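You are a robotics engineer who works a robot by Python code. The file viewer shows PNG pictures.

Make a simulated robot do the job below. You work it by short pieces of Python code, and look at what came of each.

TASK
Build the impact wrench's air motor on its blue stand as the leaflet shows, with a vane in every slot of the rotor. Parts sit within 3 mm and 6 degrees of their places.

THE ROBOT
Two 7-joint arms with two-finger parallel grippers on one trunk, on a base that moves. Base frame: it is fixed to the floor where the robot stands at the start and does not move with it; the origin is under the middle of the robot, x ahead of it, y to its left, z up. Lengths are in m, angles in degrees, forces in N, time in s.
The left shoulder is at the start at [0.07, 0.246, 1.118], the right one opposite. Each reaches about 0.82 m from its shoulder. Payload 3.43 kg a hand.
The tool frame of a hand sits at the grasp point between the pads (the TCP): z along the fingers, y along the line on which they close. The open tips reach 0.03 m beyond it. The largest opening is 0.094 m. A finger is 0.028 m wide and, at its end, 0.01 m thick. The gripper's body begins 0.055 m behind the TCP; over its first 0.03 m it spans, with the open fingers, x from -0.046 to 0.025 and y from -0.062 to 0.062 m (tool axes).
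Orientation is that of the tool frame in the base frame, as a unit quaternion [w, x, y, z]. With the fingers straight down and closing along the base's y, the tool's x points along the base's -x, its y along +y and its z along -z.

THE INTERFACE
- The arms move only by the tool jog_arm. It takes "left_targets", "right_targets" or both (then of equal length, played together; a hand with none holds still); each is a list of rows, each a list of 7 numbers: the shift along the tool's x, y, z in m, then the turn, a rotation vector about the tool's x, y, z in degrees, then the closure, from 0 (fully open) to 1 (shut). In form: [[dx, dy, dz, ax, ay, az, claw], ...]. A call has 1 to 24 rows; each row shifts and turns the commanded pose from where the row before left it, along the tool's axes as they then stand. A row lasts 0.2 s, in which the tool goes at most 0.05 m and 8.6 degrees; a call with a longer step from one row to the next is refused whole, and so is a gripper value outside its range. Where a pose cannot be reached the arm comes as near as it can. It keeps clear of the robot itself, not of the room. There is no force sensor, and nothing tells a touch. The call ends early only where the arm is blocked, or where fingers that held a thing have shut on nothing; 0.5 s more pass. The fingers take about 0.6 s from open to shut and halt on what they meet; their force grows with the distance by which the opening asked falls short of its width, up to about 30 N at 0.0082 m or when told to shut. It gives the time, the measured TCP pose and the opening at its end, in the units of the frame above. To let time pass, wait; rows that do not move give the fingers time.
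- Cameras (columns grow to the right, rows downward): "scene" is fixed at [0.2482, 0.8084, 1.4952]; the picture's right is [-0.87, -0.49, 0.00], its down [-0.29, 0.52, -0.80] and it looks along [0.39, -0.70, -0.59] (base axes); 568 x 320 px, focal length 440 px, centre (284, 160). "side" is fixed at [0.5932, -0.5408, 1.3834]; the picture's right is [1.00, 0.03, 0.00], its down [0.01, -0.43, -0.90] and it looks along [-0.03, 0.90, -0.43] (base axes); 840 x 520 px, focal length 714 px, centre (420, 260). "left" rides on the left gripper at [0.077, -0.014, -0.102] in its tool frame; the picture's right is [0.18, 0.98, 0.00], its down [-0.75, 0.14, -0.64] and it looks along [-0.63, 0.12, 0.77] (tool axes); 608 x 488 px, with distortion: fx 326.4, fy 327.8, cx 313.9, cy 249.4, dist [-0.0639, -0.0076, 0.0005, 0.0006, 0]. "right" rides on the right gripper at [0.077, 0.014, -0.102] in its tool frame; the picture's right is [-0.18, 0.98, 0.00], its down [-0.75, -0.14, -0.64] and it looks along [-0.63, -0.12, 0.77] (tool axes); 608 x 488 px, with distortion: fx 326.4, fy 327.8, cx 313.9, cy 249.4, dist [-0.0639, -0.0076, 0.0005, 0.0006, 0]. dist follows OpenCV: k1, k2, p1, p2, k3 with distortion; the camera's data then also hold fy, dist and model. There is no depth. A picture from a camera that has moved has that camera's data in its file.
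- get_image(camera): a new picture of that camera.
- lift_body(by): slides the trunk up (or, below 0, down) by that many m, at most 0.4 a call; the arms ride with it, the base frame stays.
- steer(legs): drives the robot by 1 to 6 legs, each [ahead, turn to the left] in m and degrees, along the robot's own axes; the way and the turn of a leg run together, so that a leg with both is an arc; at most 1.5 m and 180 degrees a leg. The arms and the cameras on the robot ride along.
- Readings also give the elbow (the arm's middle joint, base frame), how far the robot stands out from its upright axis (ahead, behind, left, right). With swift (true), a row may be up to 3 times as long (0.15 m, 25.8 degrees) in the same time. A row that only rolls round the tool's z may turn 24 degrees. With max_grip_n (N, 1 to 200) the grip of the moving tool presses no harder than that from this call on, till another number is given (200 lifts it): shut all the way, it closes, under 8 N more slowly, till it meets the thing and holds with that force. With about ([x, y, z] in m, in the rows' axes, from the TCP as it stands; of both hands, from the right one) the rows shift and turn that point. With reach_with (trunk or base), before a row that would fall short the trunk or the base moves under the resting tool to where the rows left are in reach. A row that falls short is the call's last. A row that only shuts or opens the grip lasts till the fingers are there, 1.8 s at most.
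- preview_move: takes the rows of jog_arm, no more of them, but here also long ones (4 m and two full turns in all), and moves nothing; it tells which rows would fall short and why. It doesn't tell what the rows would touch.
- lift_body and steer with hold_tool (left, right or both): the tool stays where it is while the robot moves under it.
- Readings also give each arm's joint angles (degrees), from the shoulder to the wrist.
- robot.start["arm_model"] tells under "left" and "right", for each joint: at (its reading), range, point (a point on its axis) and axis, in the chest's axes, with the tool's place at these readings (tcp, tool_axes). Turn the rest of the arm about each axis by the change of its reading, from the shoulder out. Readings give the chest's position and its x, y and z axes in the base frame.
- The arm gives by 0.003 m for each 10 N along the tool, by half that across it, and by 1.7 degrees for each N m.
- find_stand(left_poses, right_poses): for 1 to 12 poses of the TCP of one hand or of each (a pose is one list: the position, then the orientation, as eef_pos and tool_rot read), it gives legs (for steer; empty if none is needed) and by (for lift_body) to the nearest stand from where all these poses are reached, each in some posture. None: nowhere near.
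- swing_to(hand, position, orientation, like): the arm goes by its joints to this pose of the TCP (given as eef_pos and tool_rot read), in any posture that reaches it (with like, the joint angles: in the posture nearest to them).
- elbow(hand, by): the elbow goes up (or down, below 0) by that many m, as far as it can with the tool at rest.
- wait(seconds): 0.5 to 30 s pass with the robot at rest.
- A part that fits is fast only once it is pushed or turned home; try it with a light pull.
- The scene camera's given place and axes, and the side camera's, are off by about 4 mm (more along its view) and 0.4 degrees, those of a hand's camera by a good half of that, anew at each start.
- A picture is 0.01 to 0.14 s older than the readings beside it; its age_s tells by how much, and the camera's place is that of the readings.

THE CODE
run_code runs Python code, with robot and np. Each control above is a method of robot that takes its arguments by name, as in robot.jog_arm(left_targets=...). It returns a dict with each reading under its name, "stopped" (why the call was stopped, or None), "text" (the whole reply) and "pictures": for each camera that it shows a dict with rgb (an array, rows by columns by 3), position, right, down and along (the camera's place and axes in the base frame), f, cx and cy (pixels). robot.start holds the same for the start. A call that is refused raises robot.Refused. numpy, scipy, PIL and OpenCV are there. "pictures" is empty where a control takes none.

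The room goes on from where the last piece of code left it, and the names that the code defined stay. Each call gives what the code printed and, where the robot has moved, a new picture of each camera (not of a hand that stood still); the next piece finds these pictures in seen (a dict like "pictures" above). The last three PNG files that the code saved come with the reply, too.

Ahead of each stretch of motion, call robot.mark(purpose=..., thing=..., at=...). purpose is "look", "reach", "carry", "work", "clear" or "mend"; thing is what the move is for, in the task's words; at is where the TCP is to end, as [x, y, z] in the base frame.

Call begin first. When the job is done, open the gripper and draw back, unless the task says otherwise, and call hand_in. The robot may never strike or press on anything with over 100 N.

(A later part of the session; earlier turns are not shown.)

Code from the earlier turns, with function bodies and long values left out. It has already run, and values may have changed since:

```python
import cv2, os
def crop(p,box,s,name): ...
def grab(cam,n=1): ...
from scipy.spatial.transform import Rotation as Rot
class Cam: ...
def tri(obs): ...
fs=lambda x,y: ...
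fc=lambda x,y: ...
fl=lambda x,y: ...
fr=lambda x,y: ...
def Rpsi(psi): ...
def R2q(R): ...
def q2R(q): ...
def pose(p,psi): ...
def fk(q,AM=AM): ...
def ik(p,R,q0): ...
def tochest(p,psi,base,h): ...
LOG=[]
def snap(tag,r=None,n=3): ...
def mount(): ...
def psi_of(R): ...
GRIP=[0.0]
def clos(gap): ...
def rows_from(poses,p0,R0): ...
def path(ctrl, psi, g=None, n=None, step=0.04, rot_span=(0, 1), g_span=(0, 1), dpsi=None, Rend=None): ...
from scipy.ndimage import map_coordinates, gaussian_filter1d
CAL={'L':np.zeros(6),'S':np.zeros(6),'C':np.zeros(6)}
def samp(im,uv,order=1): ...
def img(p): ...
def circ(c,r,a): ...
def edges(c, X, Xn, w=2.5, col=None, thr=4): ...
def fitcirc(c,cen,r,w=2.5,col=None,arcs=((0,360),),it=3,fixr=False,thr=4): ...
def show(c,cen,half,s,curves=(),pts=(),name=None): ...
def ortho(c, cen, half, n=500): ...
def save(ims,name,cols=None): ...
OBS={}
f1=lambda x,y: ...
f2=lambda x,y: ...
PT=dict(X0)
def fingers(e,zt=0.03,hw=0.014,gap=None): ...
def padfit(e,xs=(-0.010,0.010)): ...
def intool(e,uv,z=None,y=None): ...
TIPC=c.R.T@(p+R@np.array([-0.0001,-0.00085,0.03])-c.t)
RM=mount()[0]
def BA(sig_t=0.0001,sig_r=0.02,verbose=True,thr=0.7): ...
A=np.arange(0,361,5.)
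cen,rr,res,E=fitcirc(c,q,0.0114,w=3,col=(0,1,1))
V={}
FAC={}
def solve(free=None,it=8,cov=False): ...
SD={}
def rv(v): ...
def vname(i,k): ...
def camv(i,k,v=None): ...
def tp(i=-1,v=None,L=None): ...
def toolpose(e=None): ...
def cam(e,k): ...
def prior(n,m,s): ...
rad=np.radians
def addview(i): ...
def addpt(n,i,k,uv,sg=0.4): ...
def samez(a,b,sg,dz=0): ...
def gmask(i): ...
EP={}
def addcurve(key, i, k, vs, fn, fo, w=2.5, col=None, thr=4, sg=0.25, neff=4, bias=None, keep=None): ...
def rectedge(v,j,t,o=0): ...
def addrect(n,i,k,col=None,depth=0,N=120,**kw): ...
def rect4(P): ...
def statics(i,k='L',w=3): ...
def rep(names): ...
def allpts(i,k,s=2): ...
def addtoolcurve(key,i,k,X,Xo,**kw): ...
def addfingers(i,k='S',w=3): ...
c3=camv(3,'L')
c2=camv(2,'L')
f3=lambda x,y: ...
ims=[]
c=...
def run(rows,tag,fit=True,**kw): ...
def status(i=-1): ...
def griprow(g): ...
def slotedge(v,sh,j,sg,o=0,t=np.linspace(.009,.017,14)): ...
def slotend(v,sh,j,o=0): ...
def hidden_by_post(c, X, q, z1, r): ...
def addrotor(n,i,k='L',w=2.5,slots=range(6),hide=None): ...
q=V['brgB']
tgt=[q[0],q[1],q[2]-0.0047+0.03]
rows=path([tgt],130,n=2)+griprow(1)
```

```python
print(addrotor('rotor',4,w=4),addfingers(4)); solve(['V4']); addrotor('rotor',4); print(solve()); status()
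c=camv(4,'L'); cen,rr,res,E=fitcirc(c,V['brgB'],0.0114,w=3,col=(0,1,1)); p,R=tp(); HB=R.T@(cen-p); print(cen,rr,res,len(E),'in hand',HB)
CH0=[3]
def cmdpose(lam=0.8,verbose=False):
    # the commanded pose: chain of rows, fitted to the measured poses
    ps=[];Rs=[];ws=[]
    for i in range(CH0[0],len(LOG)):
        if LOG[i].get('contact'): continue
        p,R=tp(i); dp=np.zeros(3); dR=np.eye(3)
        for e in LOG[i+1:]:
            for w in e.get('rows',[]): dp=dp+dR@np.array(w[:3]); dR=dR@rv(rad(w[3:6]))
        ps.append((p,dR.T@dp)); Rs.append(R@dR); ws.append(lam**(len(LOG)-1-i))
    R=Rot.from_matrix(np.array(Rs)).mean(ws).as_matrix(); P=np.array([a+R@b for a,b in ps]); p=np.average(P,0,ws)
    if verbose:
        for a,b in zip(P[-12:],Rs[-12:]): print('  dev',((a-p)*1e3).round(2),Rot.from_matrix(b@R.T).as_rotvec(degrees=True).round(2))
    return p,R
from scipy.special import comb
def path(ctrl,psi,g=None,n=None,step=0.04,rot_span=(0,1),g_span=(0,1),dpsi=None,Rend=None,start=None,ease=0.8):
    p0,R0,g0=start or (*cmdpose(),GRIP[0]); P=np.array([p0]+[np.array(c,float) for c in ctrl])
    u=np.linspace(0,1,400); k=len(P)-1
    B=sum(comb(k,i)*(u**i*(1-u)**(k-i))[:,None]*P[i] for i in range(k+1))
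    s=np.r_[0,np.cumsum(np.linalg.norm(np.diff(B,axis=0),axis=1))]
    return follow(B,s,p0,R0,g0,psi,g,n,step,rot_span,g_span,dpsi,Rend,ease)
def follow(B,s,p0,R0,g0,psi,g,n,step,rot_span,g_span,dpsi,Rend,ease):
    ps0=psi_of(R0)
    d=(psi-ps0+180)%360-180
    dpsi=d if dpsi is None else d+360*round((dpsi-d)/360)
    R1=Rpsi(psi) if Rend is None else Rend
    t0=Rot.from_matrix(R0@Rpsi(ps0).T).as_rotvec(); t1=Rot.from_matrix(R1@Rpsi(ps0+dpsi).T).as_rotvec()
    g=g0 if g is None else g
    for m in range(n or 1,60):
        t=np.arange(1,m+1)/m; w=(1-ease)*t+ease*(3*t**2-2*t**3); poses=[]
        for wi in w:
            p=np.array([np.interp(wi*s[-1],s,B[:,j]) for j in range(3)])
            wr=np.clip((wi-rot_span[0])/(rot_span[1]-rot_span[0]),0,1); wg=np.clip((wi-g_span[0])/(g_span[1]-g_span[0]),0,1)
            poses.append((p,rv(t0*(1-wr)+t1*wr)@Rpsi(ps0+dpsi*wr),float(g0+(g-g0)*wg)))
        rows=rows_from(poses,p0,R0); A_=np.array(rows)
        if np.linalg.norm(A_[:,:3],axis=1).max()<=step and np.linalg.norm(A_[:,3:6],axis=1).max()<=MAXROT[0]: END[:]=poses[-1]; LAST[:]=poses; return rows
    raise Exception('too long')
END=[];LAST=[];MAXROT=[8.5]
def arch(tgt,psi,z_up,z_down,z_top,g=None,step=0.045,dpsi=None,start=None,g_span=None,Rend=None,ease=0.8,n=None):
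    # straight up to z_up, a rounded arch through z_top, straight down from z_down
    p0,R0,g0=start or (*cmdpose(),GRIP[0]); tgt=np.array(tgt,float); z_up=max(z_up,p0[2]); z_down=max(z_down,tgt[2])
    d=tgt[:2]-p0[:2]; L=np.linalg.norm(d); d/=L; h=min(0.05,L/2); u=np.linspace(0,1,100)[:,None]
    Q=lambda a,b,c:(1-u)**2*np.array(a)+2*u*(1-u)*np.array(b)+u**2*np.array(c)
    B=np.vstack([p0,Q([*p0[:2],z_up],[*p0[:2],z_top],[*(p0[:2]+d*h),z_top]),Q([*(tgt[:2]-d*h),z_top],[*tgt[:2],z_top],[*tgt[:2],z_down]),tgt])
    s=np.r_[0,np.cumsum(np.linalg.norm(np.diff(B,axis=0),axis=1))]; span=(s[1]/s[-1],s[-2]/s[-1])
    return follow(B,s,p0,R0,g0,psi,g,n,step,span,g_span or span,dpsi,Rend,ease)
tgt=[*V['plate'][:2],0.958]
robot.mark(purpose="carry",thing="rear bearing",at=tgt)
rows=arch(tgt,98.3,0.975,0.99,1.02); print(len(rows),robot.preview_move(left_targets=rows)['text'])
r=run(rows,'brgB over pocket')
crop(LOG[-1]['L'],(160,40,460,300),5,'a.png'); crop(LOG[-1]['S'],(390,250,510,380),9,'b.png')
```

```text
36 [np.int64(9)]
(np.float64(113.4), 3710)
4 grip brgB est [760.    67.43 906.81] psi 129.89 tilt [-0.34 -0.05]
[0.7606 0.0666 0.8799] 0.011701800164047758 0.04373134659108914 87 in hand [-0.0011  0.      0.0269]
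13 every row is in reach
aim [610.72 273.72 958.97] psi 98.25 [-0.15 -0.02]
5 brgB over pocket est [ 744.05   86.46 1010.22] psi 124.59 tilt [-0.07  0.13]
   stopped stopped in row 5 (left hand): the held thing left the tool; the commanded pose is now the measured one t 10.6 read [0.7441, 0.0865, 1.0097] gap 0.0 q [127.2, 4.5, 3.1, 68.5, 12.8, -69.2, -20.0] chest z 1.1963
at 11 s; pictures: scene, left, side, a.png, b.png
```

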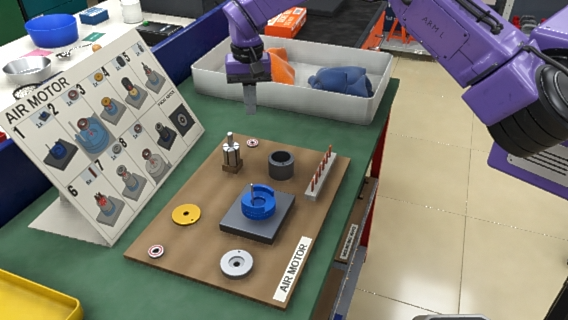

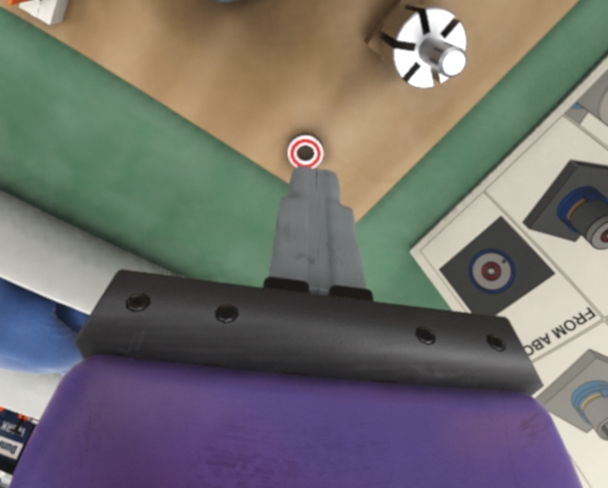

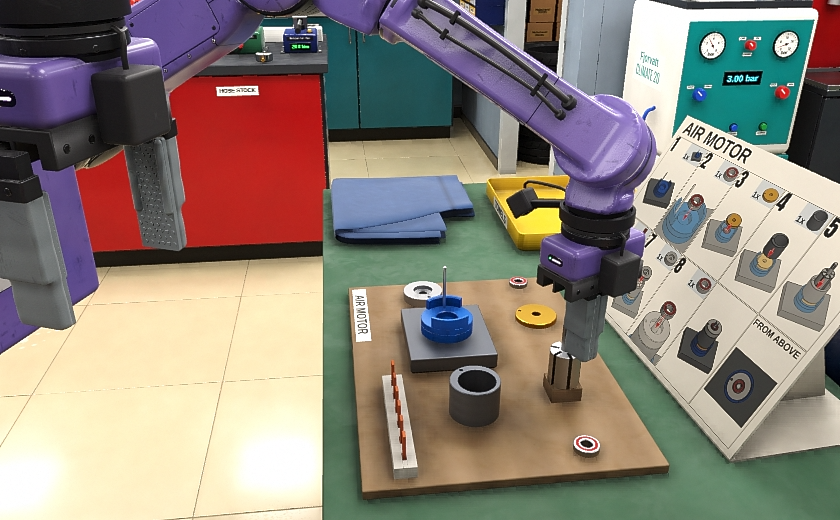

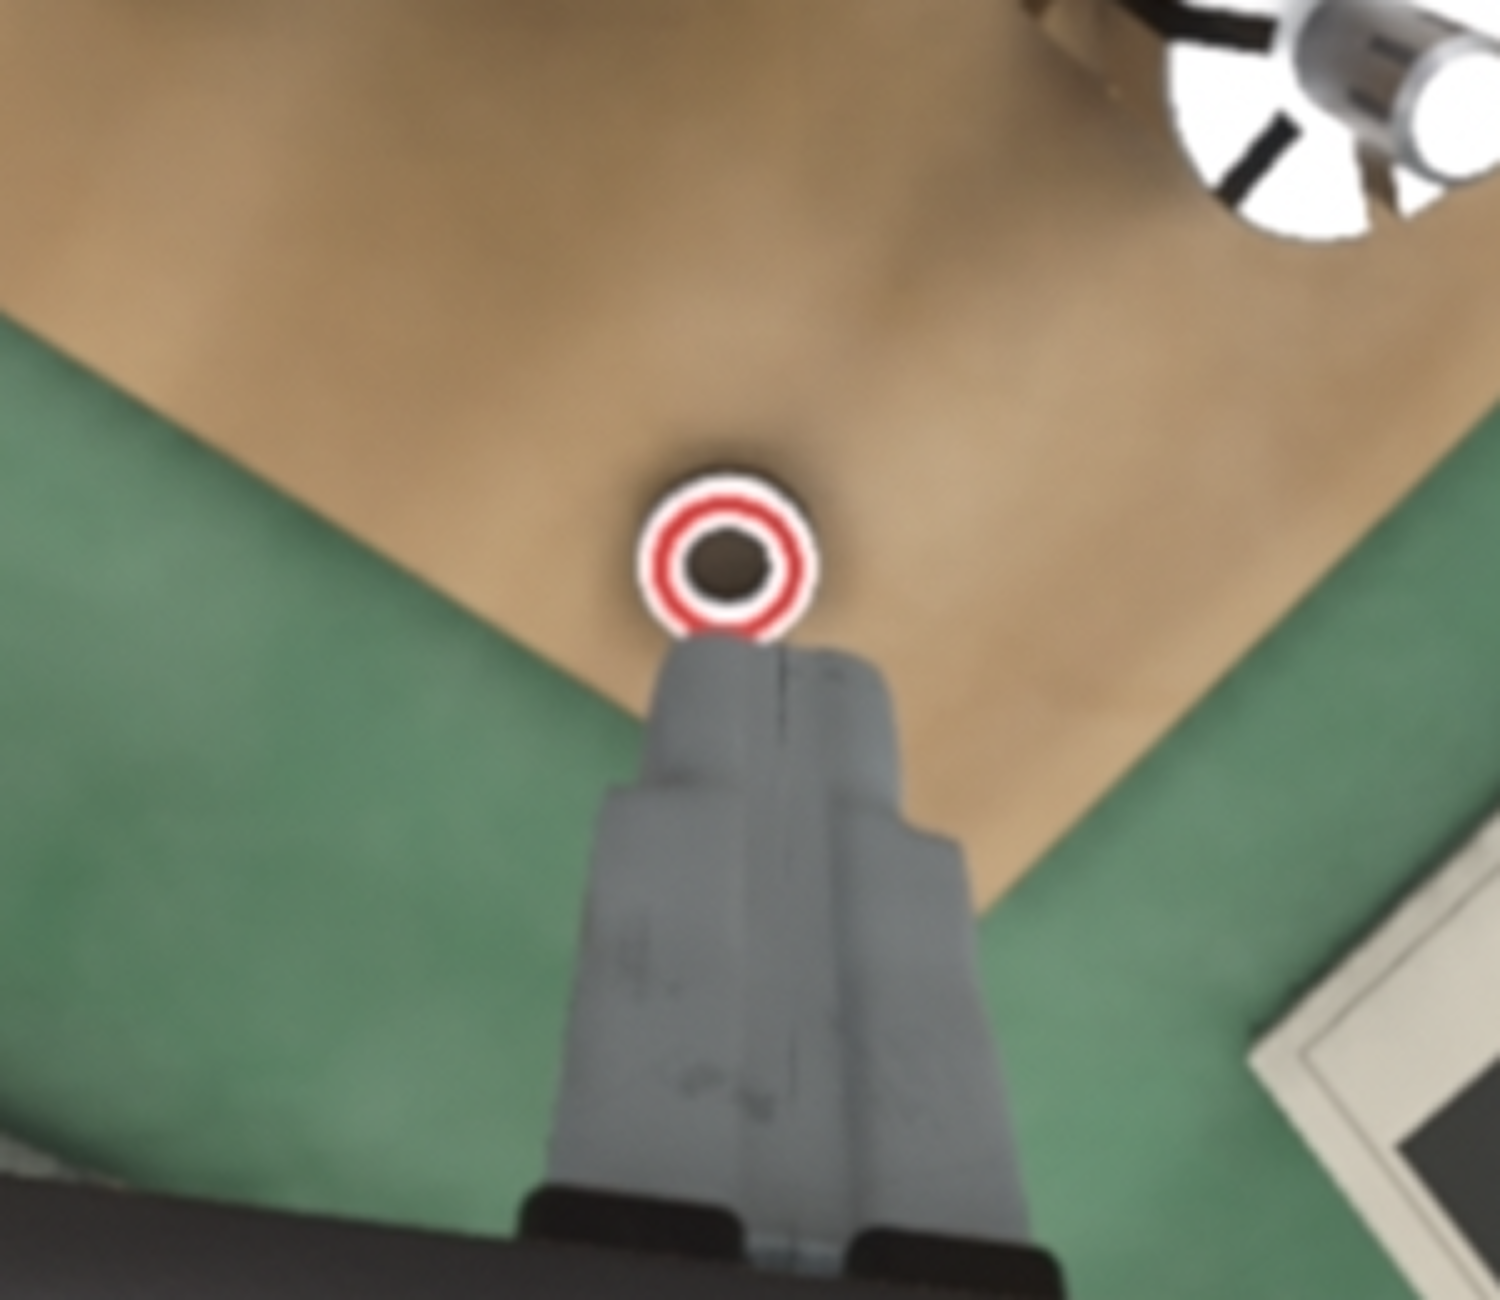

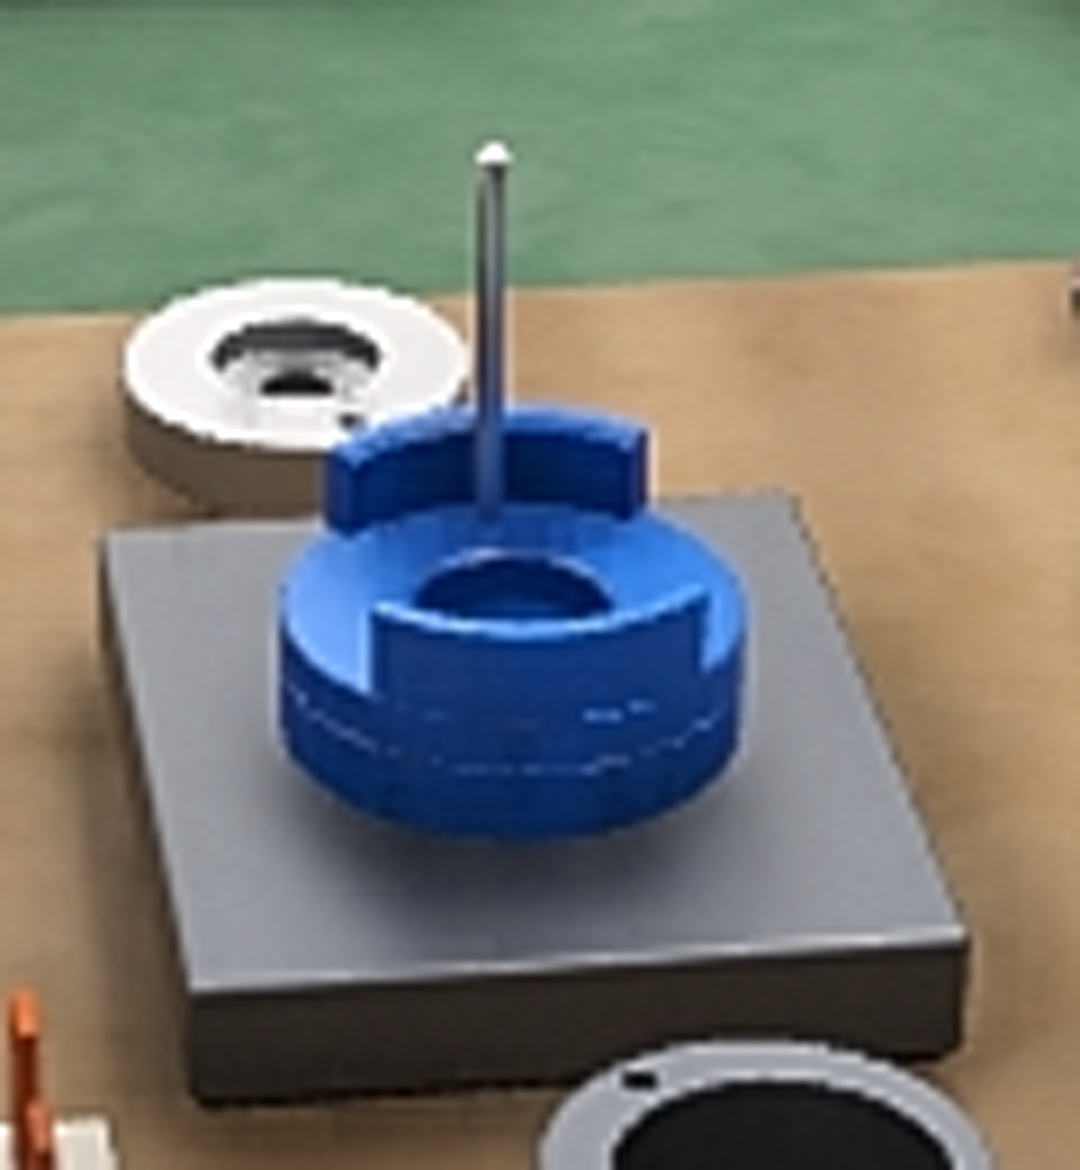

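```python
CH0[0]=5
print(addrotor('rotor',5,w=3)); solve(['V5']); addrotor('rotor',5)
c=camv(5,'L'); cen,rr,res,E=fitcirc(c,V['rotortip'],0.0042,w=3,col=(-1,-1,-1)); print(cen,rr,res); addpt('rotortip',5,'L',c.proj(cen),0.3)
c=camv(2,'L'); cen,rr,res,E=fitcirc(c,V['rotortip'],0.0042,w=3,col=(-1,-1,-1)); print(cen,rr,res); addpt('rotortip',2,'L',c.proj(cen),0.3)
# leaflet landmark: centre of the red ring in the view from above
def redcentre(i,k,uv,h):
    im=img(LOG[i][k]); uv=np.array(uv,float)
    for it in range(3):
        x0,y0=int(uv[0]-h),int(uv[1]-h); P=im[y0:y0+2*h+1,x0:x0+2*h+1]; w=np.clip(P[...,0]-P[...,1]-12,0,None)
        yy,xx=np.mgrid[:2*h+1,:2*h+1]; uv=np.array([(w*xx).sum()/w.sum()+x0+.5,(w*yy).sum()/w.sum()+y0+.5])
    return uv
o=[(1,'L',(295,277),7),(2,'L',(518,294),16),(3,'L',(551,372),18),(4,'L',(556,379),18),(5,'L',(491,271),14),(0,'S',(738,386),12)]
o=[(i,k,redcentre(i,k,uv,h)) for i,k,uv,h in o]; V['leaf1'],res=tri([(camv(i,k),uv) for i,k,uv in o]); print(res)
for i,k,uv in o: addpt('leaf1',i,k,uv,0.35)
def addbearing(n,i,k,w=2.5,arcs=((0,360),)):
    a=np.concatenate([np.arange(x,y,5.) for x,y in arcs])
    keep=None
    return (addcurve((n,'ro'),i,k,[n,'bsh'],lambda v,s:circ(v[:3],s[0],a),lambda v,s:circ(v[:3],s[0]+.001,a),w=w,col=(0,1,1),neff=6,bias='bred'+k),
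            addcurve((n,'ri'),i,k,[n,'bsh'],lambda v,s:circ(v[:3],s[1],a),lambda v,s:circ(v[:3],s[1]-.001,a),w=w,col=(0,1,1),neff=6,bias='bred'+k))
V['bsh']=np.array([0.0117,0.0083]); prior('bsh',V['bsh'],[.001,.001])
for i in (2,3): FAC.pop(('pt','brgB',i,'L')); print(addbearing('brgB',i,'L',2))
V['brgB2']=camv(5,'L').atz([305.5,153.5],V['brgB'][2]); samez('brgB','brgB2',3e-5); print(addbearing('brgB2',5,'L',1.5))
c=camv(5,'S'); cen,rr,res,E=fitcirc(c,V['brgB2'],0.0115,w=1.5,col=(0,1,1)); addpt('brgB2',5,'S',c.proj(cen),0.2)
V['brgB1']=np.array([0.7606,0.6660e-1,0.8799]); print(addbearing('brgB1',4,'L',2))
print(solve()); rep(['board','brgB','brgB1','brgB2','bsh','bredL','L','gold','rsh']); [status(i) for i in range(6)]
print(intool(LOG[5],np.array([160+783/5,40+645/5]),z=0.03))
save([show(camv(4,'L'),V['brgB1'],50,8,fingers(LOG[4])),show(camv(4,'S'),V['brgB1'],40,10,fingers(LOG[4])+[circ(V['brgB1'],.014,A)])],'a.png')
```

```text
157
[0.7473 0.1674 0.9664] 0.004743853101772987 0.03746811797602925
[0.7473 0.1675 0.9664] 0.0046906103919870925 0.02556946446422015
[array([0.1, 0.5]), array([ 0.1, -0.2]), array([0.1, 0. ]), array([-0.4, -0. ]), array([-0.2, -0.2]), array([-0.3,  0.1])]
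(np.int64(72), np.int64(72))
(np.int64(72), np.int64(72))
(np.int64(50), np.int64(55))
(np.int64(53), np.int64(72))
(np.float64(147.6), 4555)
board [650.84 239.01 871.03 145.41 159.02 218.72] [0.47 0.44 0.52 1.79 0.31 0.35]
brgB [760.24  67.1  879.92] [0.42 0.4  0.52]
brgB1 [760.12  67.03 880.94] [0.5  0.47 0.79]
brgB2 [757.59  67.11 879.92] [0.42 0.42 0.52]
bsh [11.94  8.32] [0.11 0.1 ]
bredL [-697.98] [172.01]
L [-1.94  2.88  3.04  1.36  0.64 -3.18] [1.03 1.47 1.54 0.5  0.49 0.48]
gold [737.81 343.67 879.77] [0.64 0.53 0.57]
rsh [ 1.89  7.87 18.  ] [0.03 0.05 1.  ]
0 start est [ 497.21  312.25 1190.45] psi 180.03 tilt [-0.07 -0.02]
1 drive est [ 638.81  165.69 1189.45] psi 165.15 tilt [-0.08  0.  ]
2 above brgB est [756.68  61.59 973.08] psi 129.86 tilt [-0.15 -0.01]
3 at brgB est [760.79  67.05 909.58] psi 130.34 tilt [ 0.4  -0.16]
4 grip brgB est [760.03  67.47 906.81] psi 129.88 tilt [-0.34 -0.03]
5 brgB over pocket est [ 744.36   86.43 1009.94] psi 124.58 tilt [-0.1   0.14]
[0.0136 0.0001 0.03  ]
at 11 s; pictures: a.png
```

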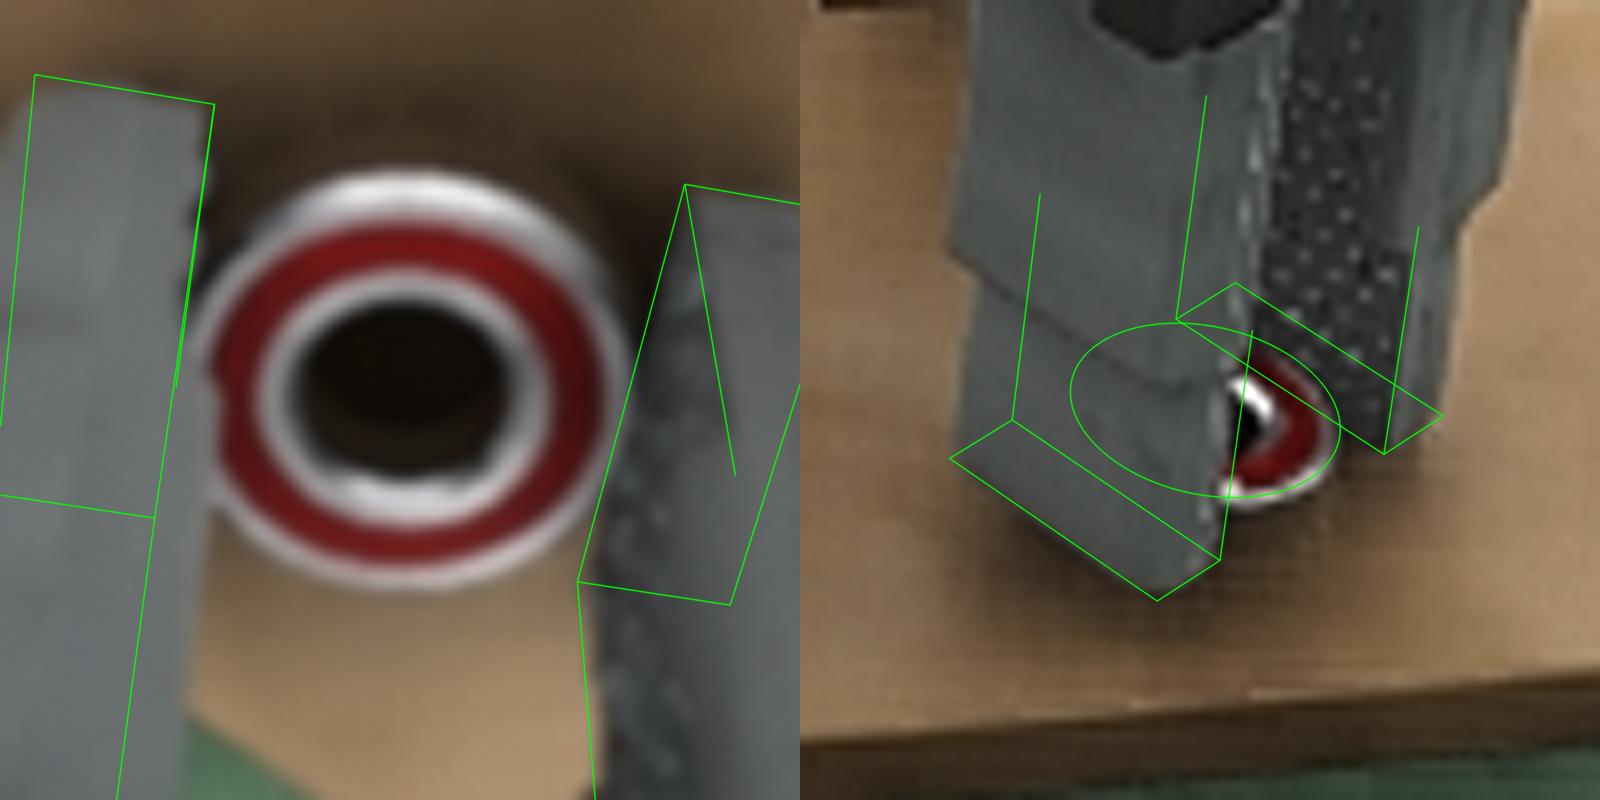

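```python
for k in [k for k in FAC if isinstance(k,tuple) and isinstance(k[0],tuple) and k[0][0]=='brgB1']: del FAC[k]
q=V['brgB2']; tgt=[q[0],q[1],q[2]-0.007+0.03]
robot.mark(purpose="mend",thing="rear bearing",at=tgt)
r=run(path([[q[0],q[1],0.99],[q[0],q[1],0.96],tgt],124,clos(0.040),step=0.03,g_span=(0,0.4),ease=1),'at brgB again')
n=vname(-1,'L'); print(addrotor('rotor',-1,w=5),addbearing('brgB2',-1,'L',3)); solve([n]); print(addrotor('rotor',-1),addbearing('brgB2',-1,'L',2),addfingers(-1)); print(solve()); status(); p,R=tp(); print('in tool',R.T@(V['brgB2']-p)); rep(['brgB2',n])
```

```text
aim [757.59  67.11 902.92] psi 124.00 [0. 0.]
6 at brgB again est [757.15  67.35 903.97] psi 124.14 tilt [-0.31  0.31]
   stopped None t 12.2 read [0.7561, 0.066, 0.9034] gap 0.04 q [110.2, 2.4, 3.8, 57.0, 11.3, -62.8, -21.6] chest z 1.1963
68 (np.int64(72), np.int64(72))
68 (np.int64(72), np.int64(72)) [np.int64(17), np.int64(16), np.int64(16)]
(np.float64(160.7), 4785)
6 at brgB again est [757.12  67.06 903.74] psi 124.16 tilt [-0.27  0.3 ]
in tool [-0.0004  0.0001  0.0237]
brgB2 [757.29  66.94 879.99] [0.38 0.37 0.46]
V6 [-2.7   3.4   3.35  1.2   0.72 -2.78] [1.19 1.7  1.5  0.38 0.36 0.37]
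at 12 s; pictures: scene, left, side
```

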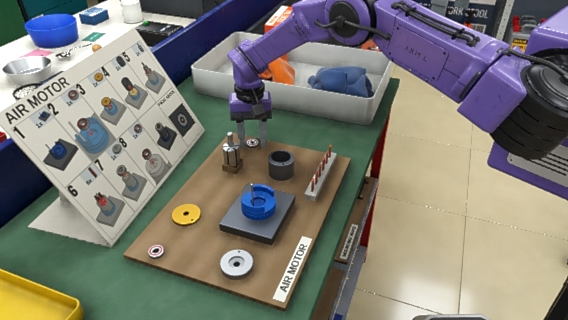

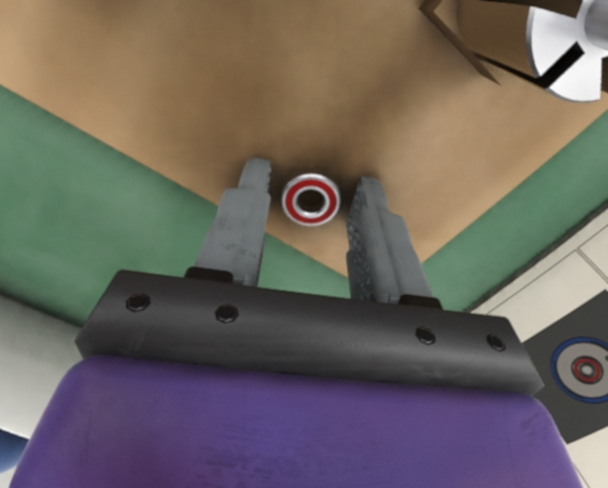

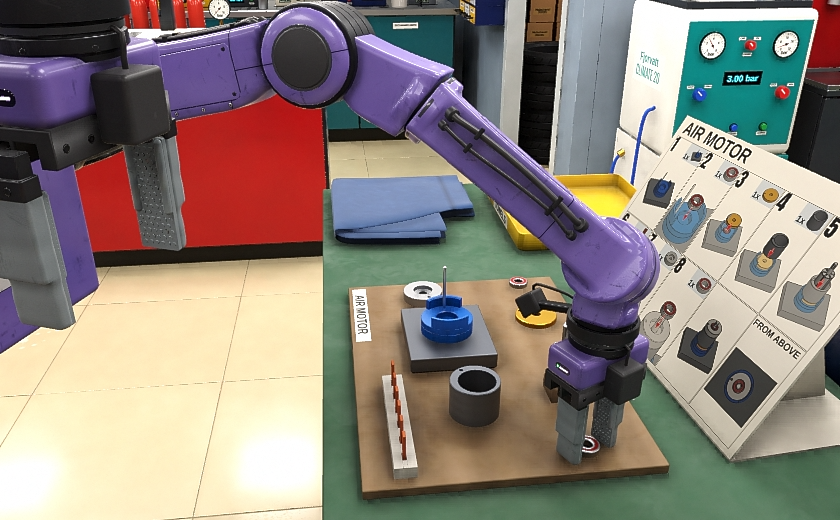

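```python
r=run([[0,0,0.0007,0,0,0,GRIP[0]]]+griprow(1),'grip brgB again',max_grip_n=10)
n=vname(-1,'L'); addrotor('rotor',-1,w=5); solve([n]); addrotor('rotor',-1); solve([n]); status()
def ring3(v,r,a):  # centre, two tilts
    a=rad(a); return v[:3]+(r*np.stack([np.cos(a),np.sin(a),0*a],-1))@rv([v[3],v[4],0]).T
def fitbearing(i,guess,w=2.5,ks='L',arcs=None,level=False):
    V['tmp']=np.r_[guess[:3],0,0]; prior('tmp',V['tmp'],[.01,.01,.01]+[1e-4 if level else .3]*2); a=np.arange(0,360,5.)
    e=LOG[i]; m=e.get('_m'); e['_m']=np.zeros((488,608),np.uint8)
    for it in range(3):
        N=[]
        for k in ks:
            N.append(addcurve(('tmp','ro'),i,k,['tmp','bsh'],lambda v,s:ring3(v,s[0],a),lambda v,s:ring3(v,s[0]+.001,a),w=w if it==0 else 1.5,col=(0,1,1),neff=8,bias='bred'+k,thr=10))
            N.append(addcurve(('tmp','ri'),i,k,['tmp','bsh'],lambda v,s:ring3(v,s[1],a),lambda v,s:ring3(v,s[1]-.001,a),w=w if it==0 else 1.5,col=(0,1,1),neff=8,bias='bred'+k,thr=10))
        solve(['tmp','bredS'])
    for k in [k for k,f in FAC.items() if 'tmp' in f[0]]: del FAC[k]
    if m is None: del e['_m']
    else: e['_m']=m
    p,R=tp(i); v=V['tmp']; print('bearing',(v[:3]*1e3).round(2),'tilt',np.degrees(v[3:]).round(1),'in tool',(R.T@(v[:3]-p)*1e3).round(2),[int(x) for x in N]); return v.copy()
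fitbearing(3,V['brgB']); fitbearing(4,V['brgB1']); fitbearing(6,V['brgB2']); v=fitbearing(7,V['brgB2'])
save([show(camv(-1,'L'),v[:3],50,8),show(camv(-1,'S'),v[:3],40,10)],'a.png')
```

```text
aim [757.11  67.07 903.04] psi 124.16 [-0.27  0.3 ]
7 grip brgB again est [757.64  67.45 902.55] psi 124.11 tilt [-0.09  0.08]
   stopped None t 13.6 read [0.7572, 0.0678, 0.9016] gap 0.0266 q [110.4, 2.6, 3.8, 57.4, 11.1, -62.2, -22.0] chest z 1.1963
7 grip brgB again est [756.93  67.89 903.26] psi 124.12 tilt [-0.08  0.07]
bearing [759.99  66.98 880.01] tilt [-0.3 -0. ] in tool [ 0.65 -0.5  29.56] [72, 72]
bearing [760.06  66.77 880.65] tilt [-0.3 -0.3] in tool [-0.65 -0.05 26.14] [68, 72]
bearing [757.22  66.99 880.14] tilt [ 0.2 -0. ] in tool [-0.28  0.07 23.6 ] [66, 72]
bearing [757.33  67.15 879.95] tilt [-0.2 -0.3] in tool [-0.88 -0.08 23.31] [62, 72]
at 14 s; pictures: scene, left, side, a.png
```

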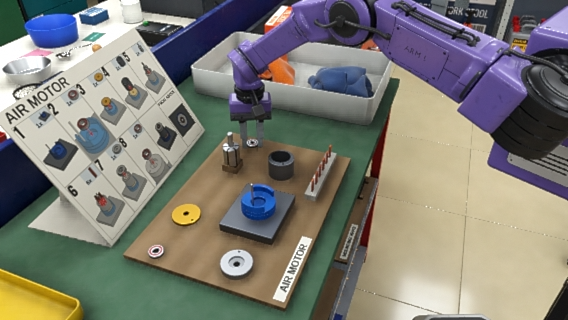

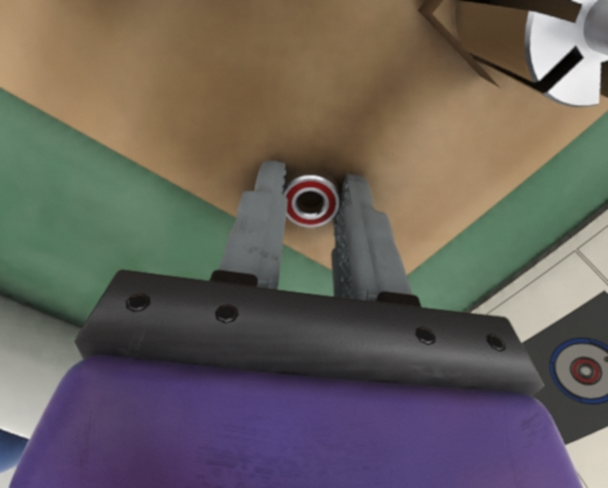

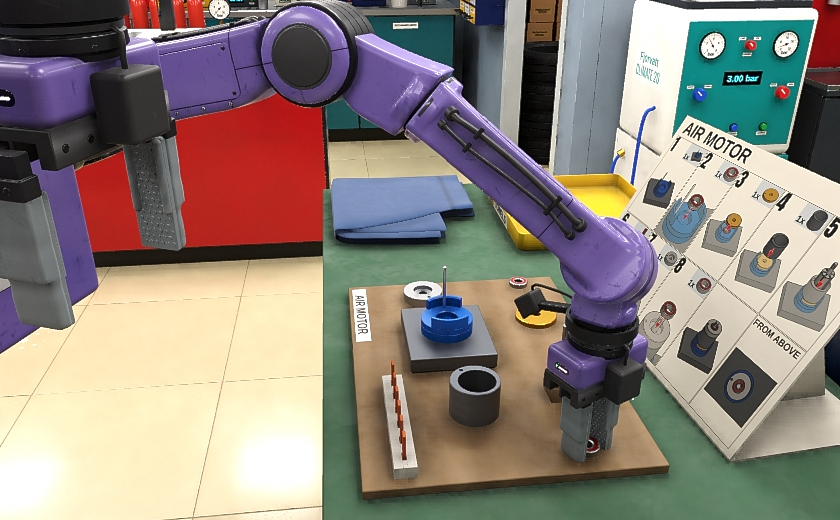

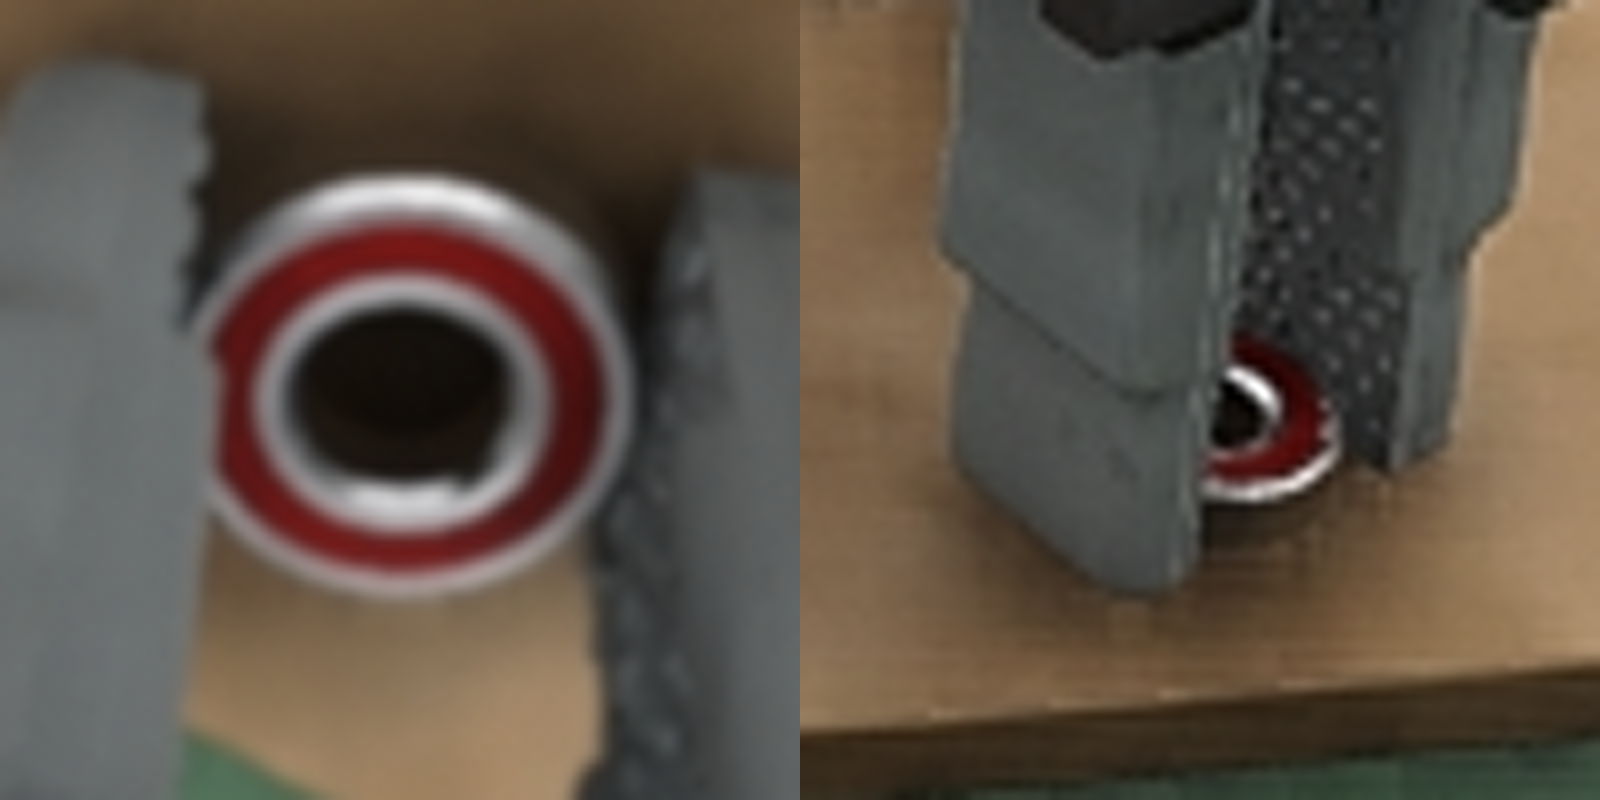

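```python
tgt=[*V['plate'][:2],0.958]
robot.mark(purpose="carry",thing="rear bearing",at=tgt)
r=run([[0,0,-0.002,0,0,0,1],[0,0,-0.005,0,0,0,1],[0,0,-0.008,0,0,0,1]],'lift brgB')
n=vname(-1,'L'); addrotor('rotor',-1,w=5); solve([n]); addrotor('rotor',-1); solve([n]); status()
p,R=tp(); v=fitbearing(-1,p+R@np.array([-.0009,0,.0233]))
```

```text
aim [756.95  67.87 918.26] psi 124.12 [-0.08  0.07]
8 lift brgB est [758.06  66.75 916.48] psi 124.11 tilt [-0.05  0.04]
   stopped None t 14.6 read [0.7585, 0.067, 0.9162] gap 0.0266 q [112.0, 2.6, 3.9, 58.0, 11.5, -63.5, -21.4] chest z 1.1963
8 lift brgB est [757.73  66.99 916.87] psi 124.11 tilt [-0.06  0.02]
bearing [758.15  66.23 893.57] tilt [-0.4 -0.3] in tool [-0.88 -0.07 23.31] [64, 72]
at 15 s; pictures: scene, left, side
```

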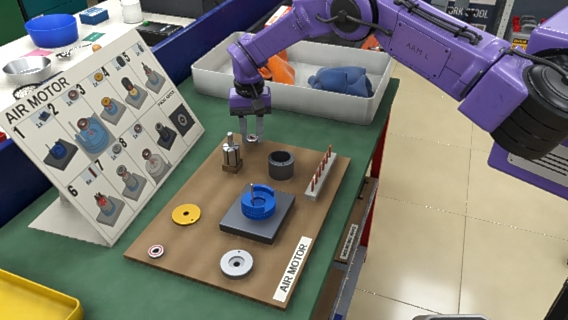

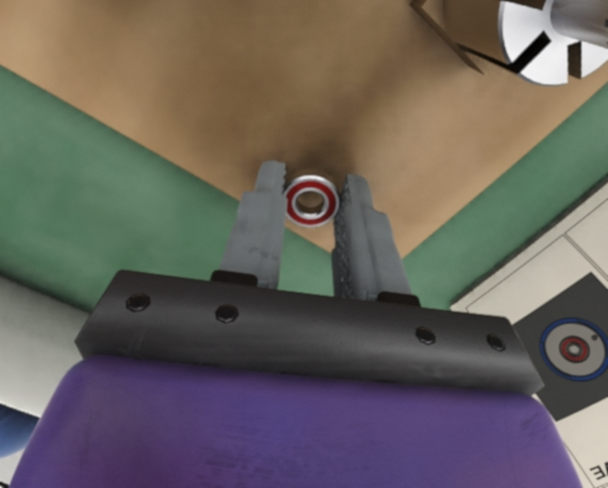

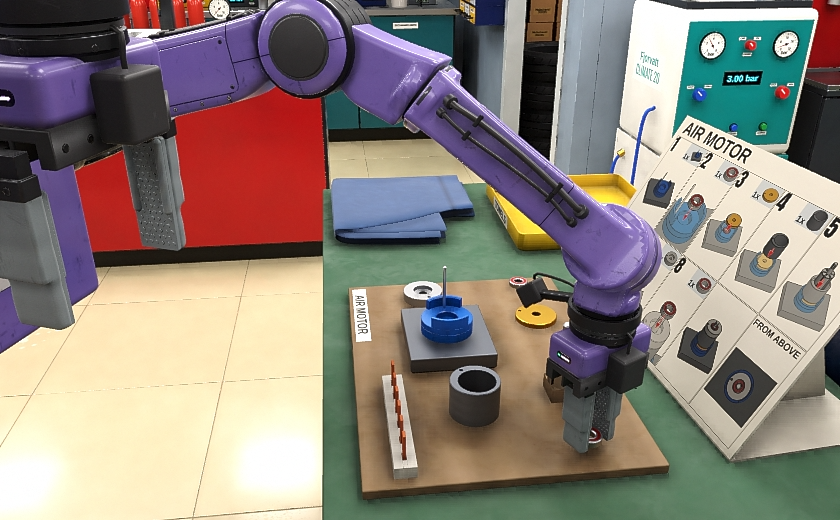

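```python
cmdpose(verbose=True)
tgt=[*V['plate'][:2],1.0]
rows=arch(tgt,98.3,0.965,1.0,1.02,step=0.04)
r=run(rows,'brgB over stand')
p,R=tp(); v=fitbearing(-1,p+R@np.array([-.0009,0,.0233]))
crop(LOG[-1]['L'],(160,0,460,260),5,'a.png'); save([allpts(-1,'L')],'b.png')
```

```text
dev [-0.06 -0.16 -0.42] [-0.09 -0.09 -0.12]
  dev [-0.17 -0.22  0.5 ] [0.21 0.17 0.06]
  dev [-0.35  0.61  0.71] [-0.02 -0.02  0.02]
  dev [ 0.42 -0.27 -0.67] [-0.07 -0.04  0.01]
aim [610.74 273.05 998.96] psi 98.31 [ 0.04 -0.07]
9 brgB over stand est [ 610.61  271.56 1000.19] psi 98.09 tilt [ 0.06 -0.15]
   stopped None t 17.5 read [0.6106, 0.2724, 0.9992] gap 0.0266 q [156.4, 26.1, -13.8, 110.7, -13.5, -48.6, -58.3] chest z 1.1963
bearing [610.65 270.79 977.08] tilt [ 0.  -0.3] in tool [-0.7  -0.09 23.11] [55, 72]
at 17 s; pictures: scene, left, side, a.png, b.png
```

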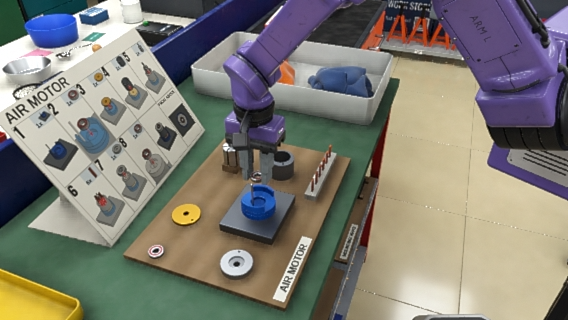

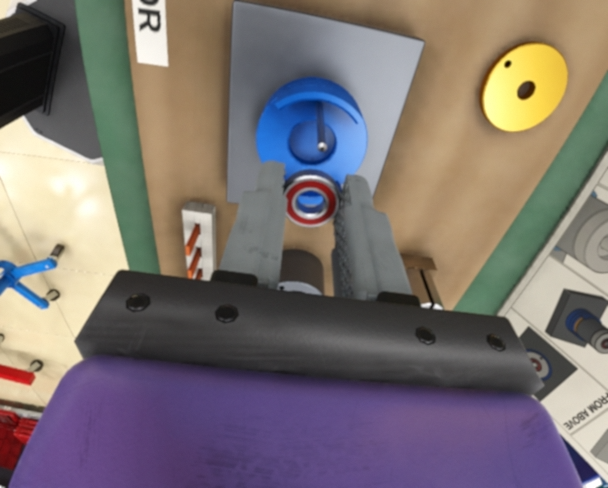

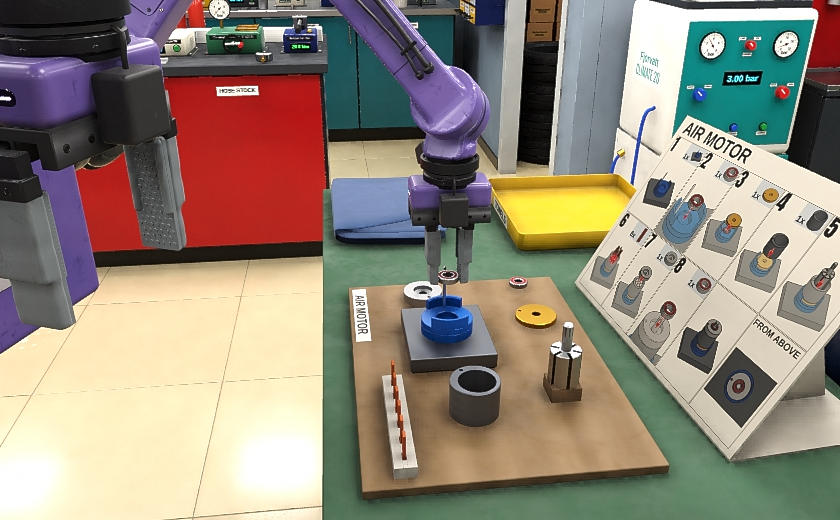

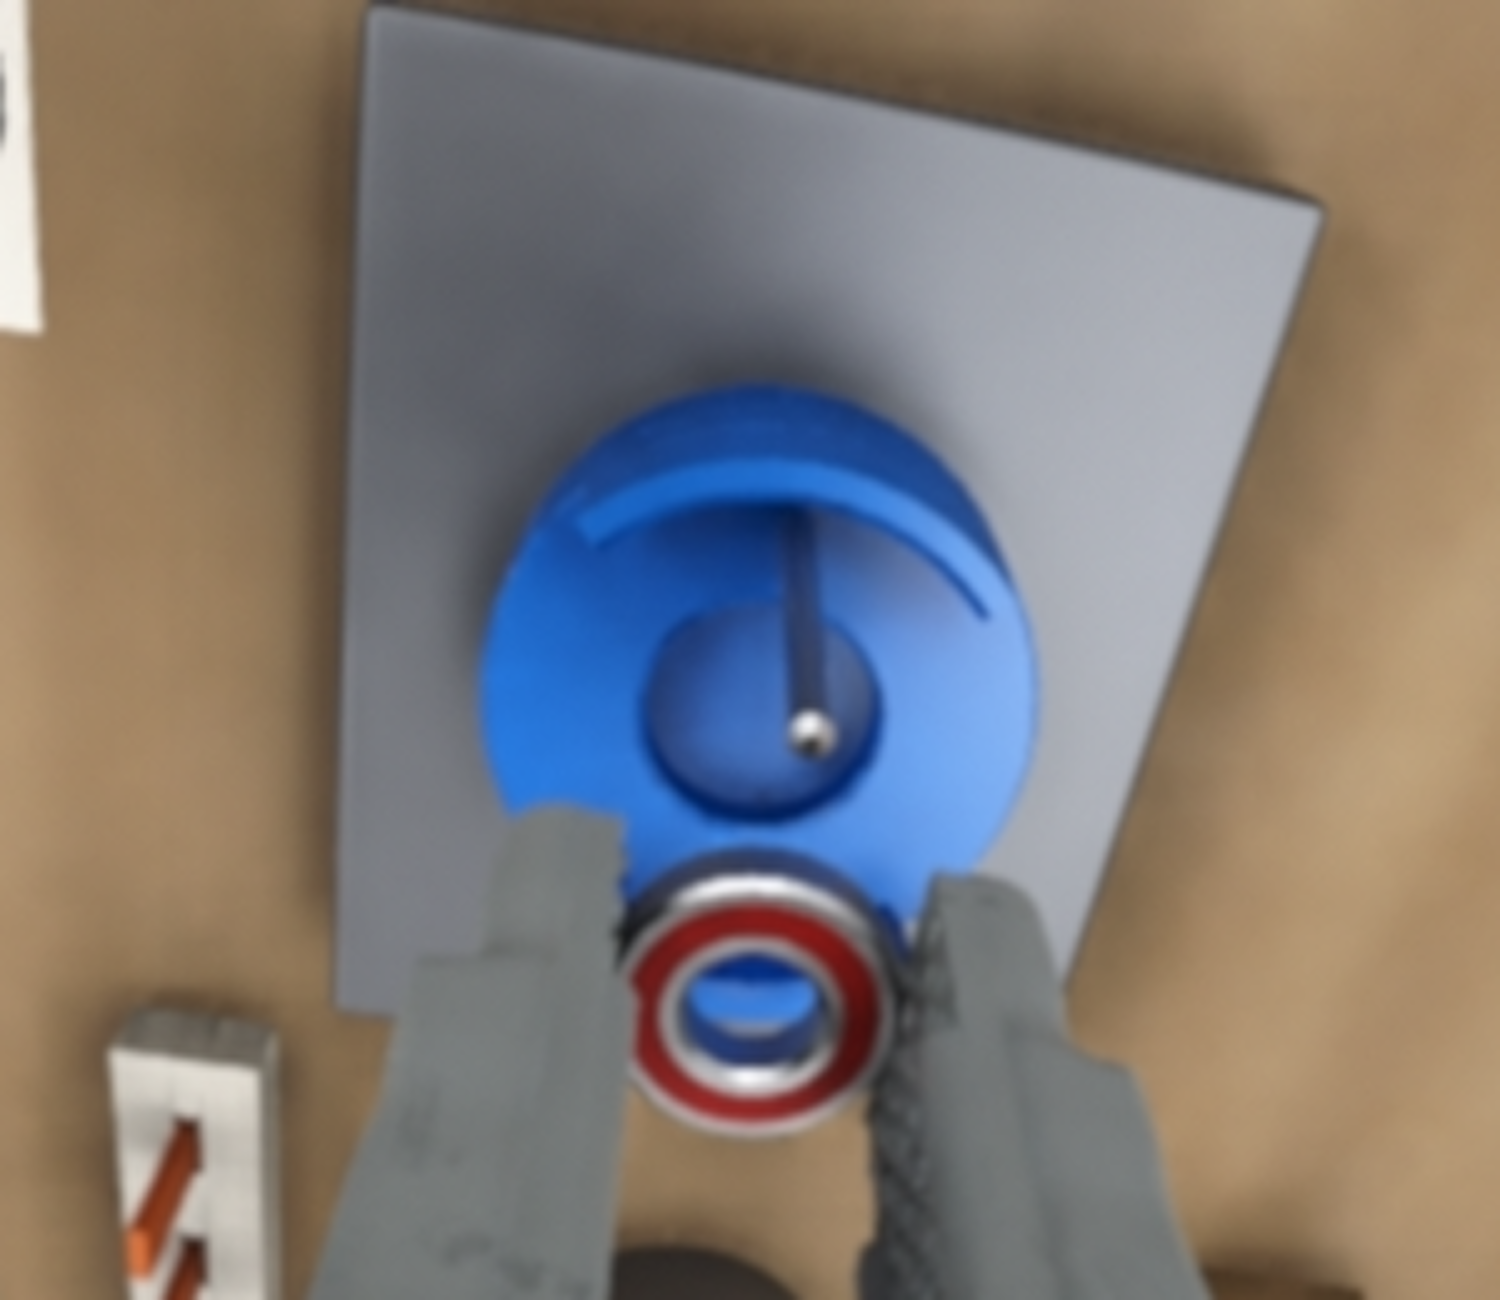

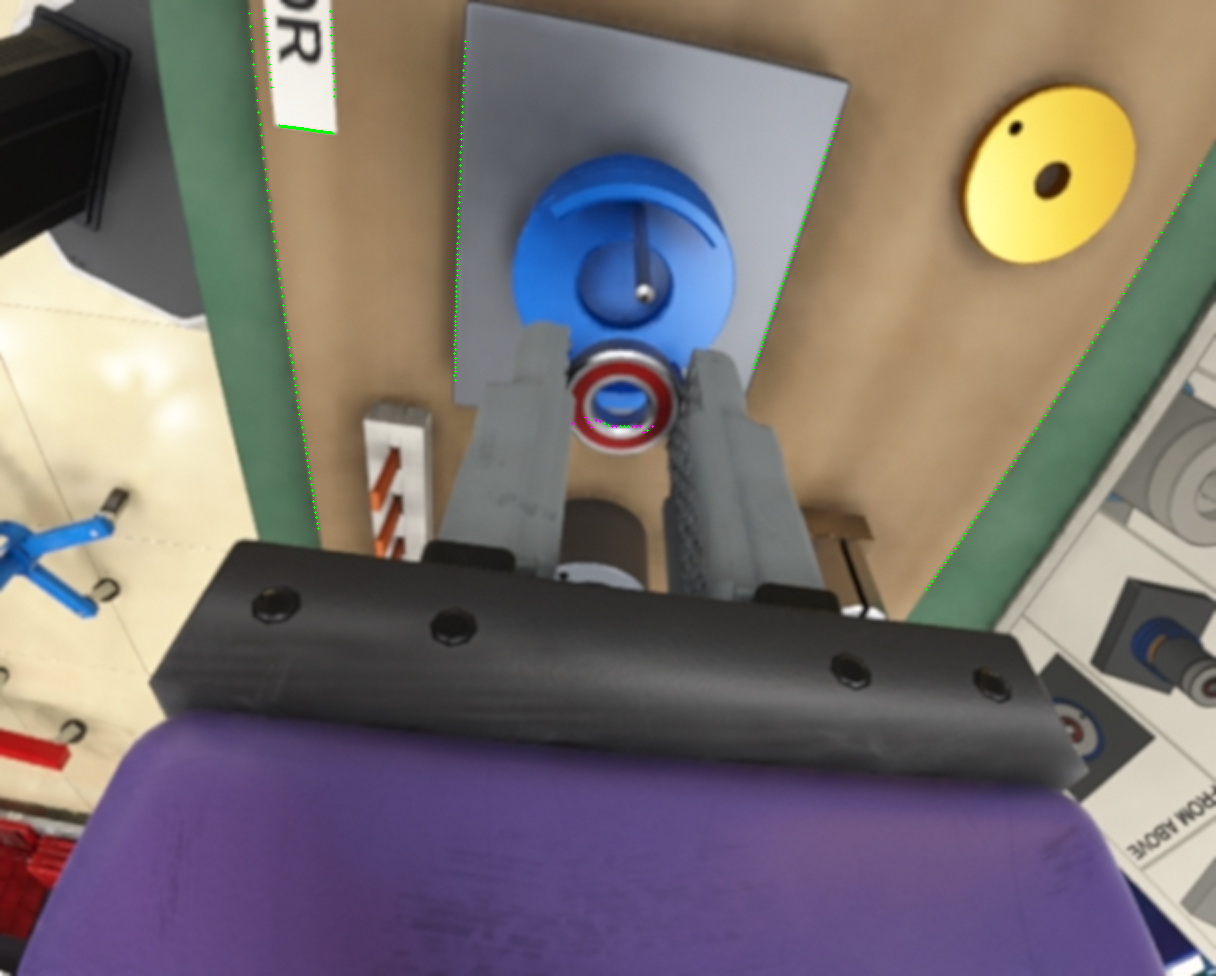

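```python
HELD=[None]
_gmask0=gmask
def cylpts(x,y,r,z0,z1): return np.vstack([circ([x,y,z0],r,np.arange(0,360,10.)),circ([x,y,z1],r,np.arange(0,360,10.))])
def gmask(i):
    m=_gmask0(i)
    if HELD[0] is not None:
        p,R=tp(i); m2=np.zeros_like(m); cv2.fillConvexPoly(m2,cv2.convexHull(np.int32(camv(i,'L').proj(HELD[0]@R.T+p))),1); m|=cv2.dilate(m2,np.ones((9,9),np.uint8))
    return m
HELD[0]=cylpts(-.0008,0,.014,.023,.032); LOG[9].pop('_m'); statics(9)
V['stand']=np.r_[V['plate'][:2],0.9135]; V['ssh']=np.array([0.0145,0.034,0.013,0.030]); prior('ssh',V['ssh'],[.002]*4)
def addcirc(key,i,k,vs,cf,rf,arcs,sign=1,**kw):
    return [int(addcurve((key,j),i,k,vs,lambda *v,a=np.linspace(x,y,max(8,int((y-x)/3))):circ(cf(*v),rf(*v),a),lambda *v,a=np.linspace(x,y,max(8,int((y-x)/3))):circ(cf(*v),rf(*v)+sign*.001,a),**kw)) for j,(x,y) in enumerate(arcs)]
def standcurves():
    s=V['stand'];h=V['ssh']; B=np.arange(53,144,3.)
    return [circ(s,h[0],A),circ(s,h[1],A),circ(s+[0,0,h[2]],h[1],B),circ(s+[0,0,h[2]],h[3],B),circ(s+[0,0,h[2]],h[1],B+180),circ(s+[0,0,h[2]],h[3],B+180),circ([s[0],s[1],V['plate'][2]],h[1],A),np.array([V['pin'],[*V['pin'][:2],s[2]]])]
save([show(camv(i,k),V['stand']+[0,0,.005],h,int(320/h),standcurves()) for i,k,h in((0,'L',40),(1,'L',53),(9,'L',80),(0,'S',40),(0,'C',32))],'a.png',3)
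```

```text
at 17 s; pictures: a.png
```

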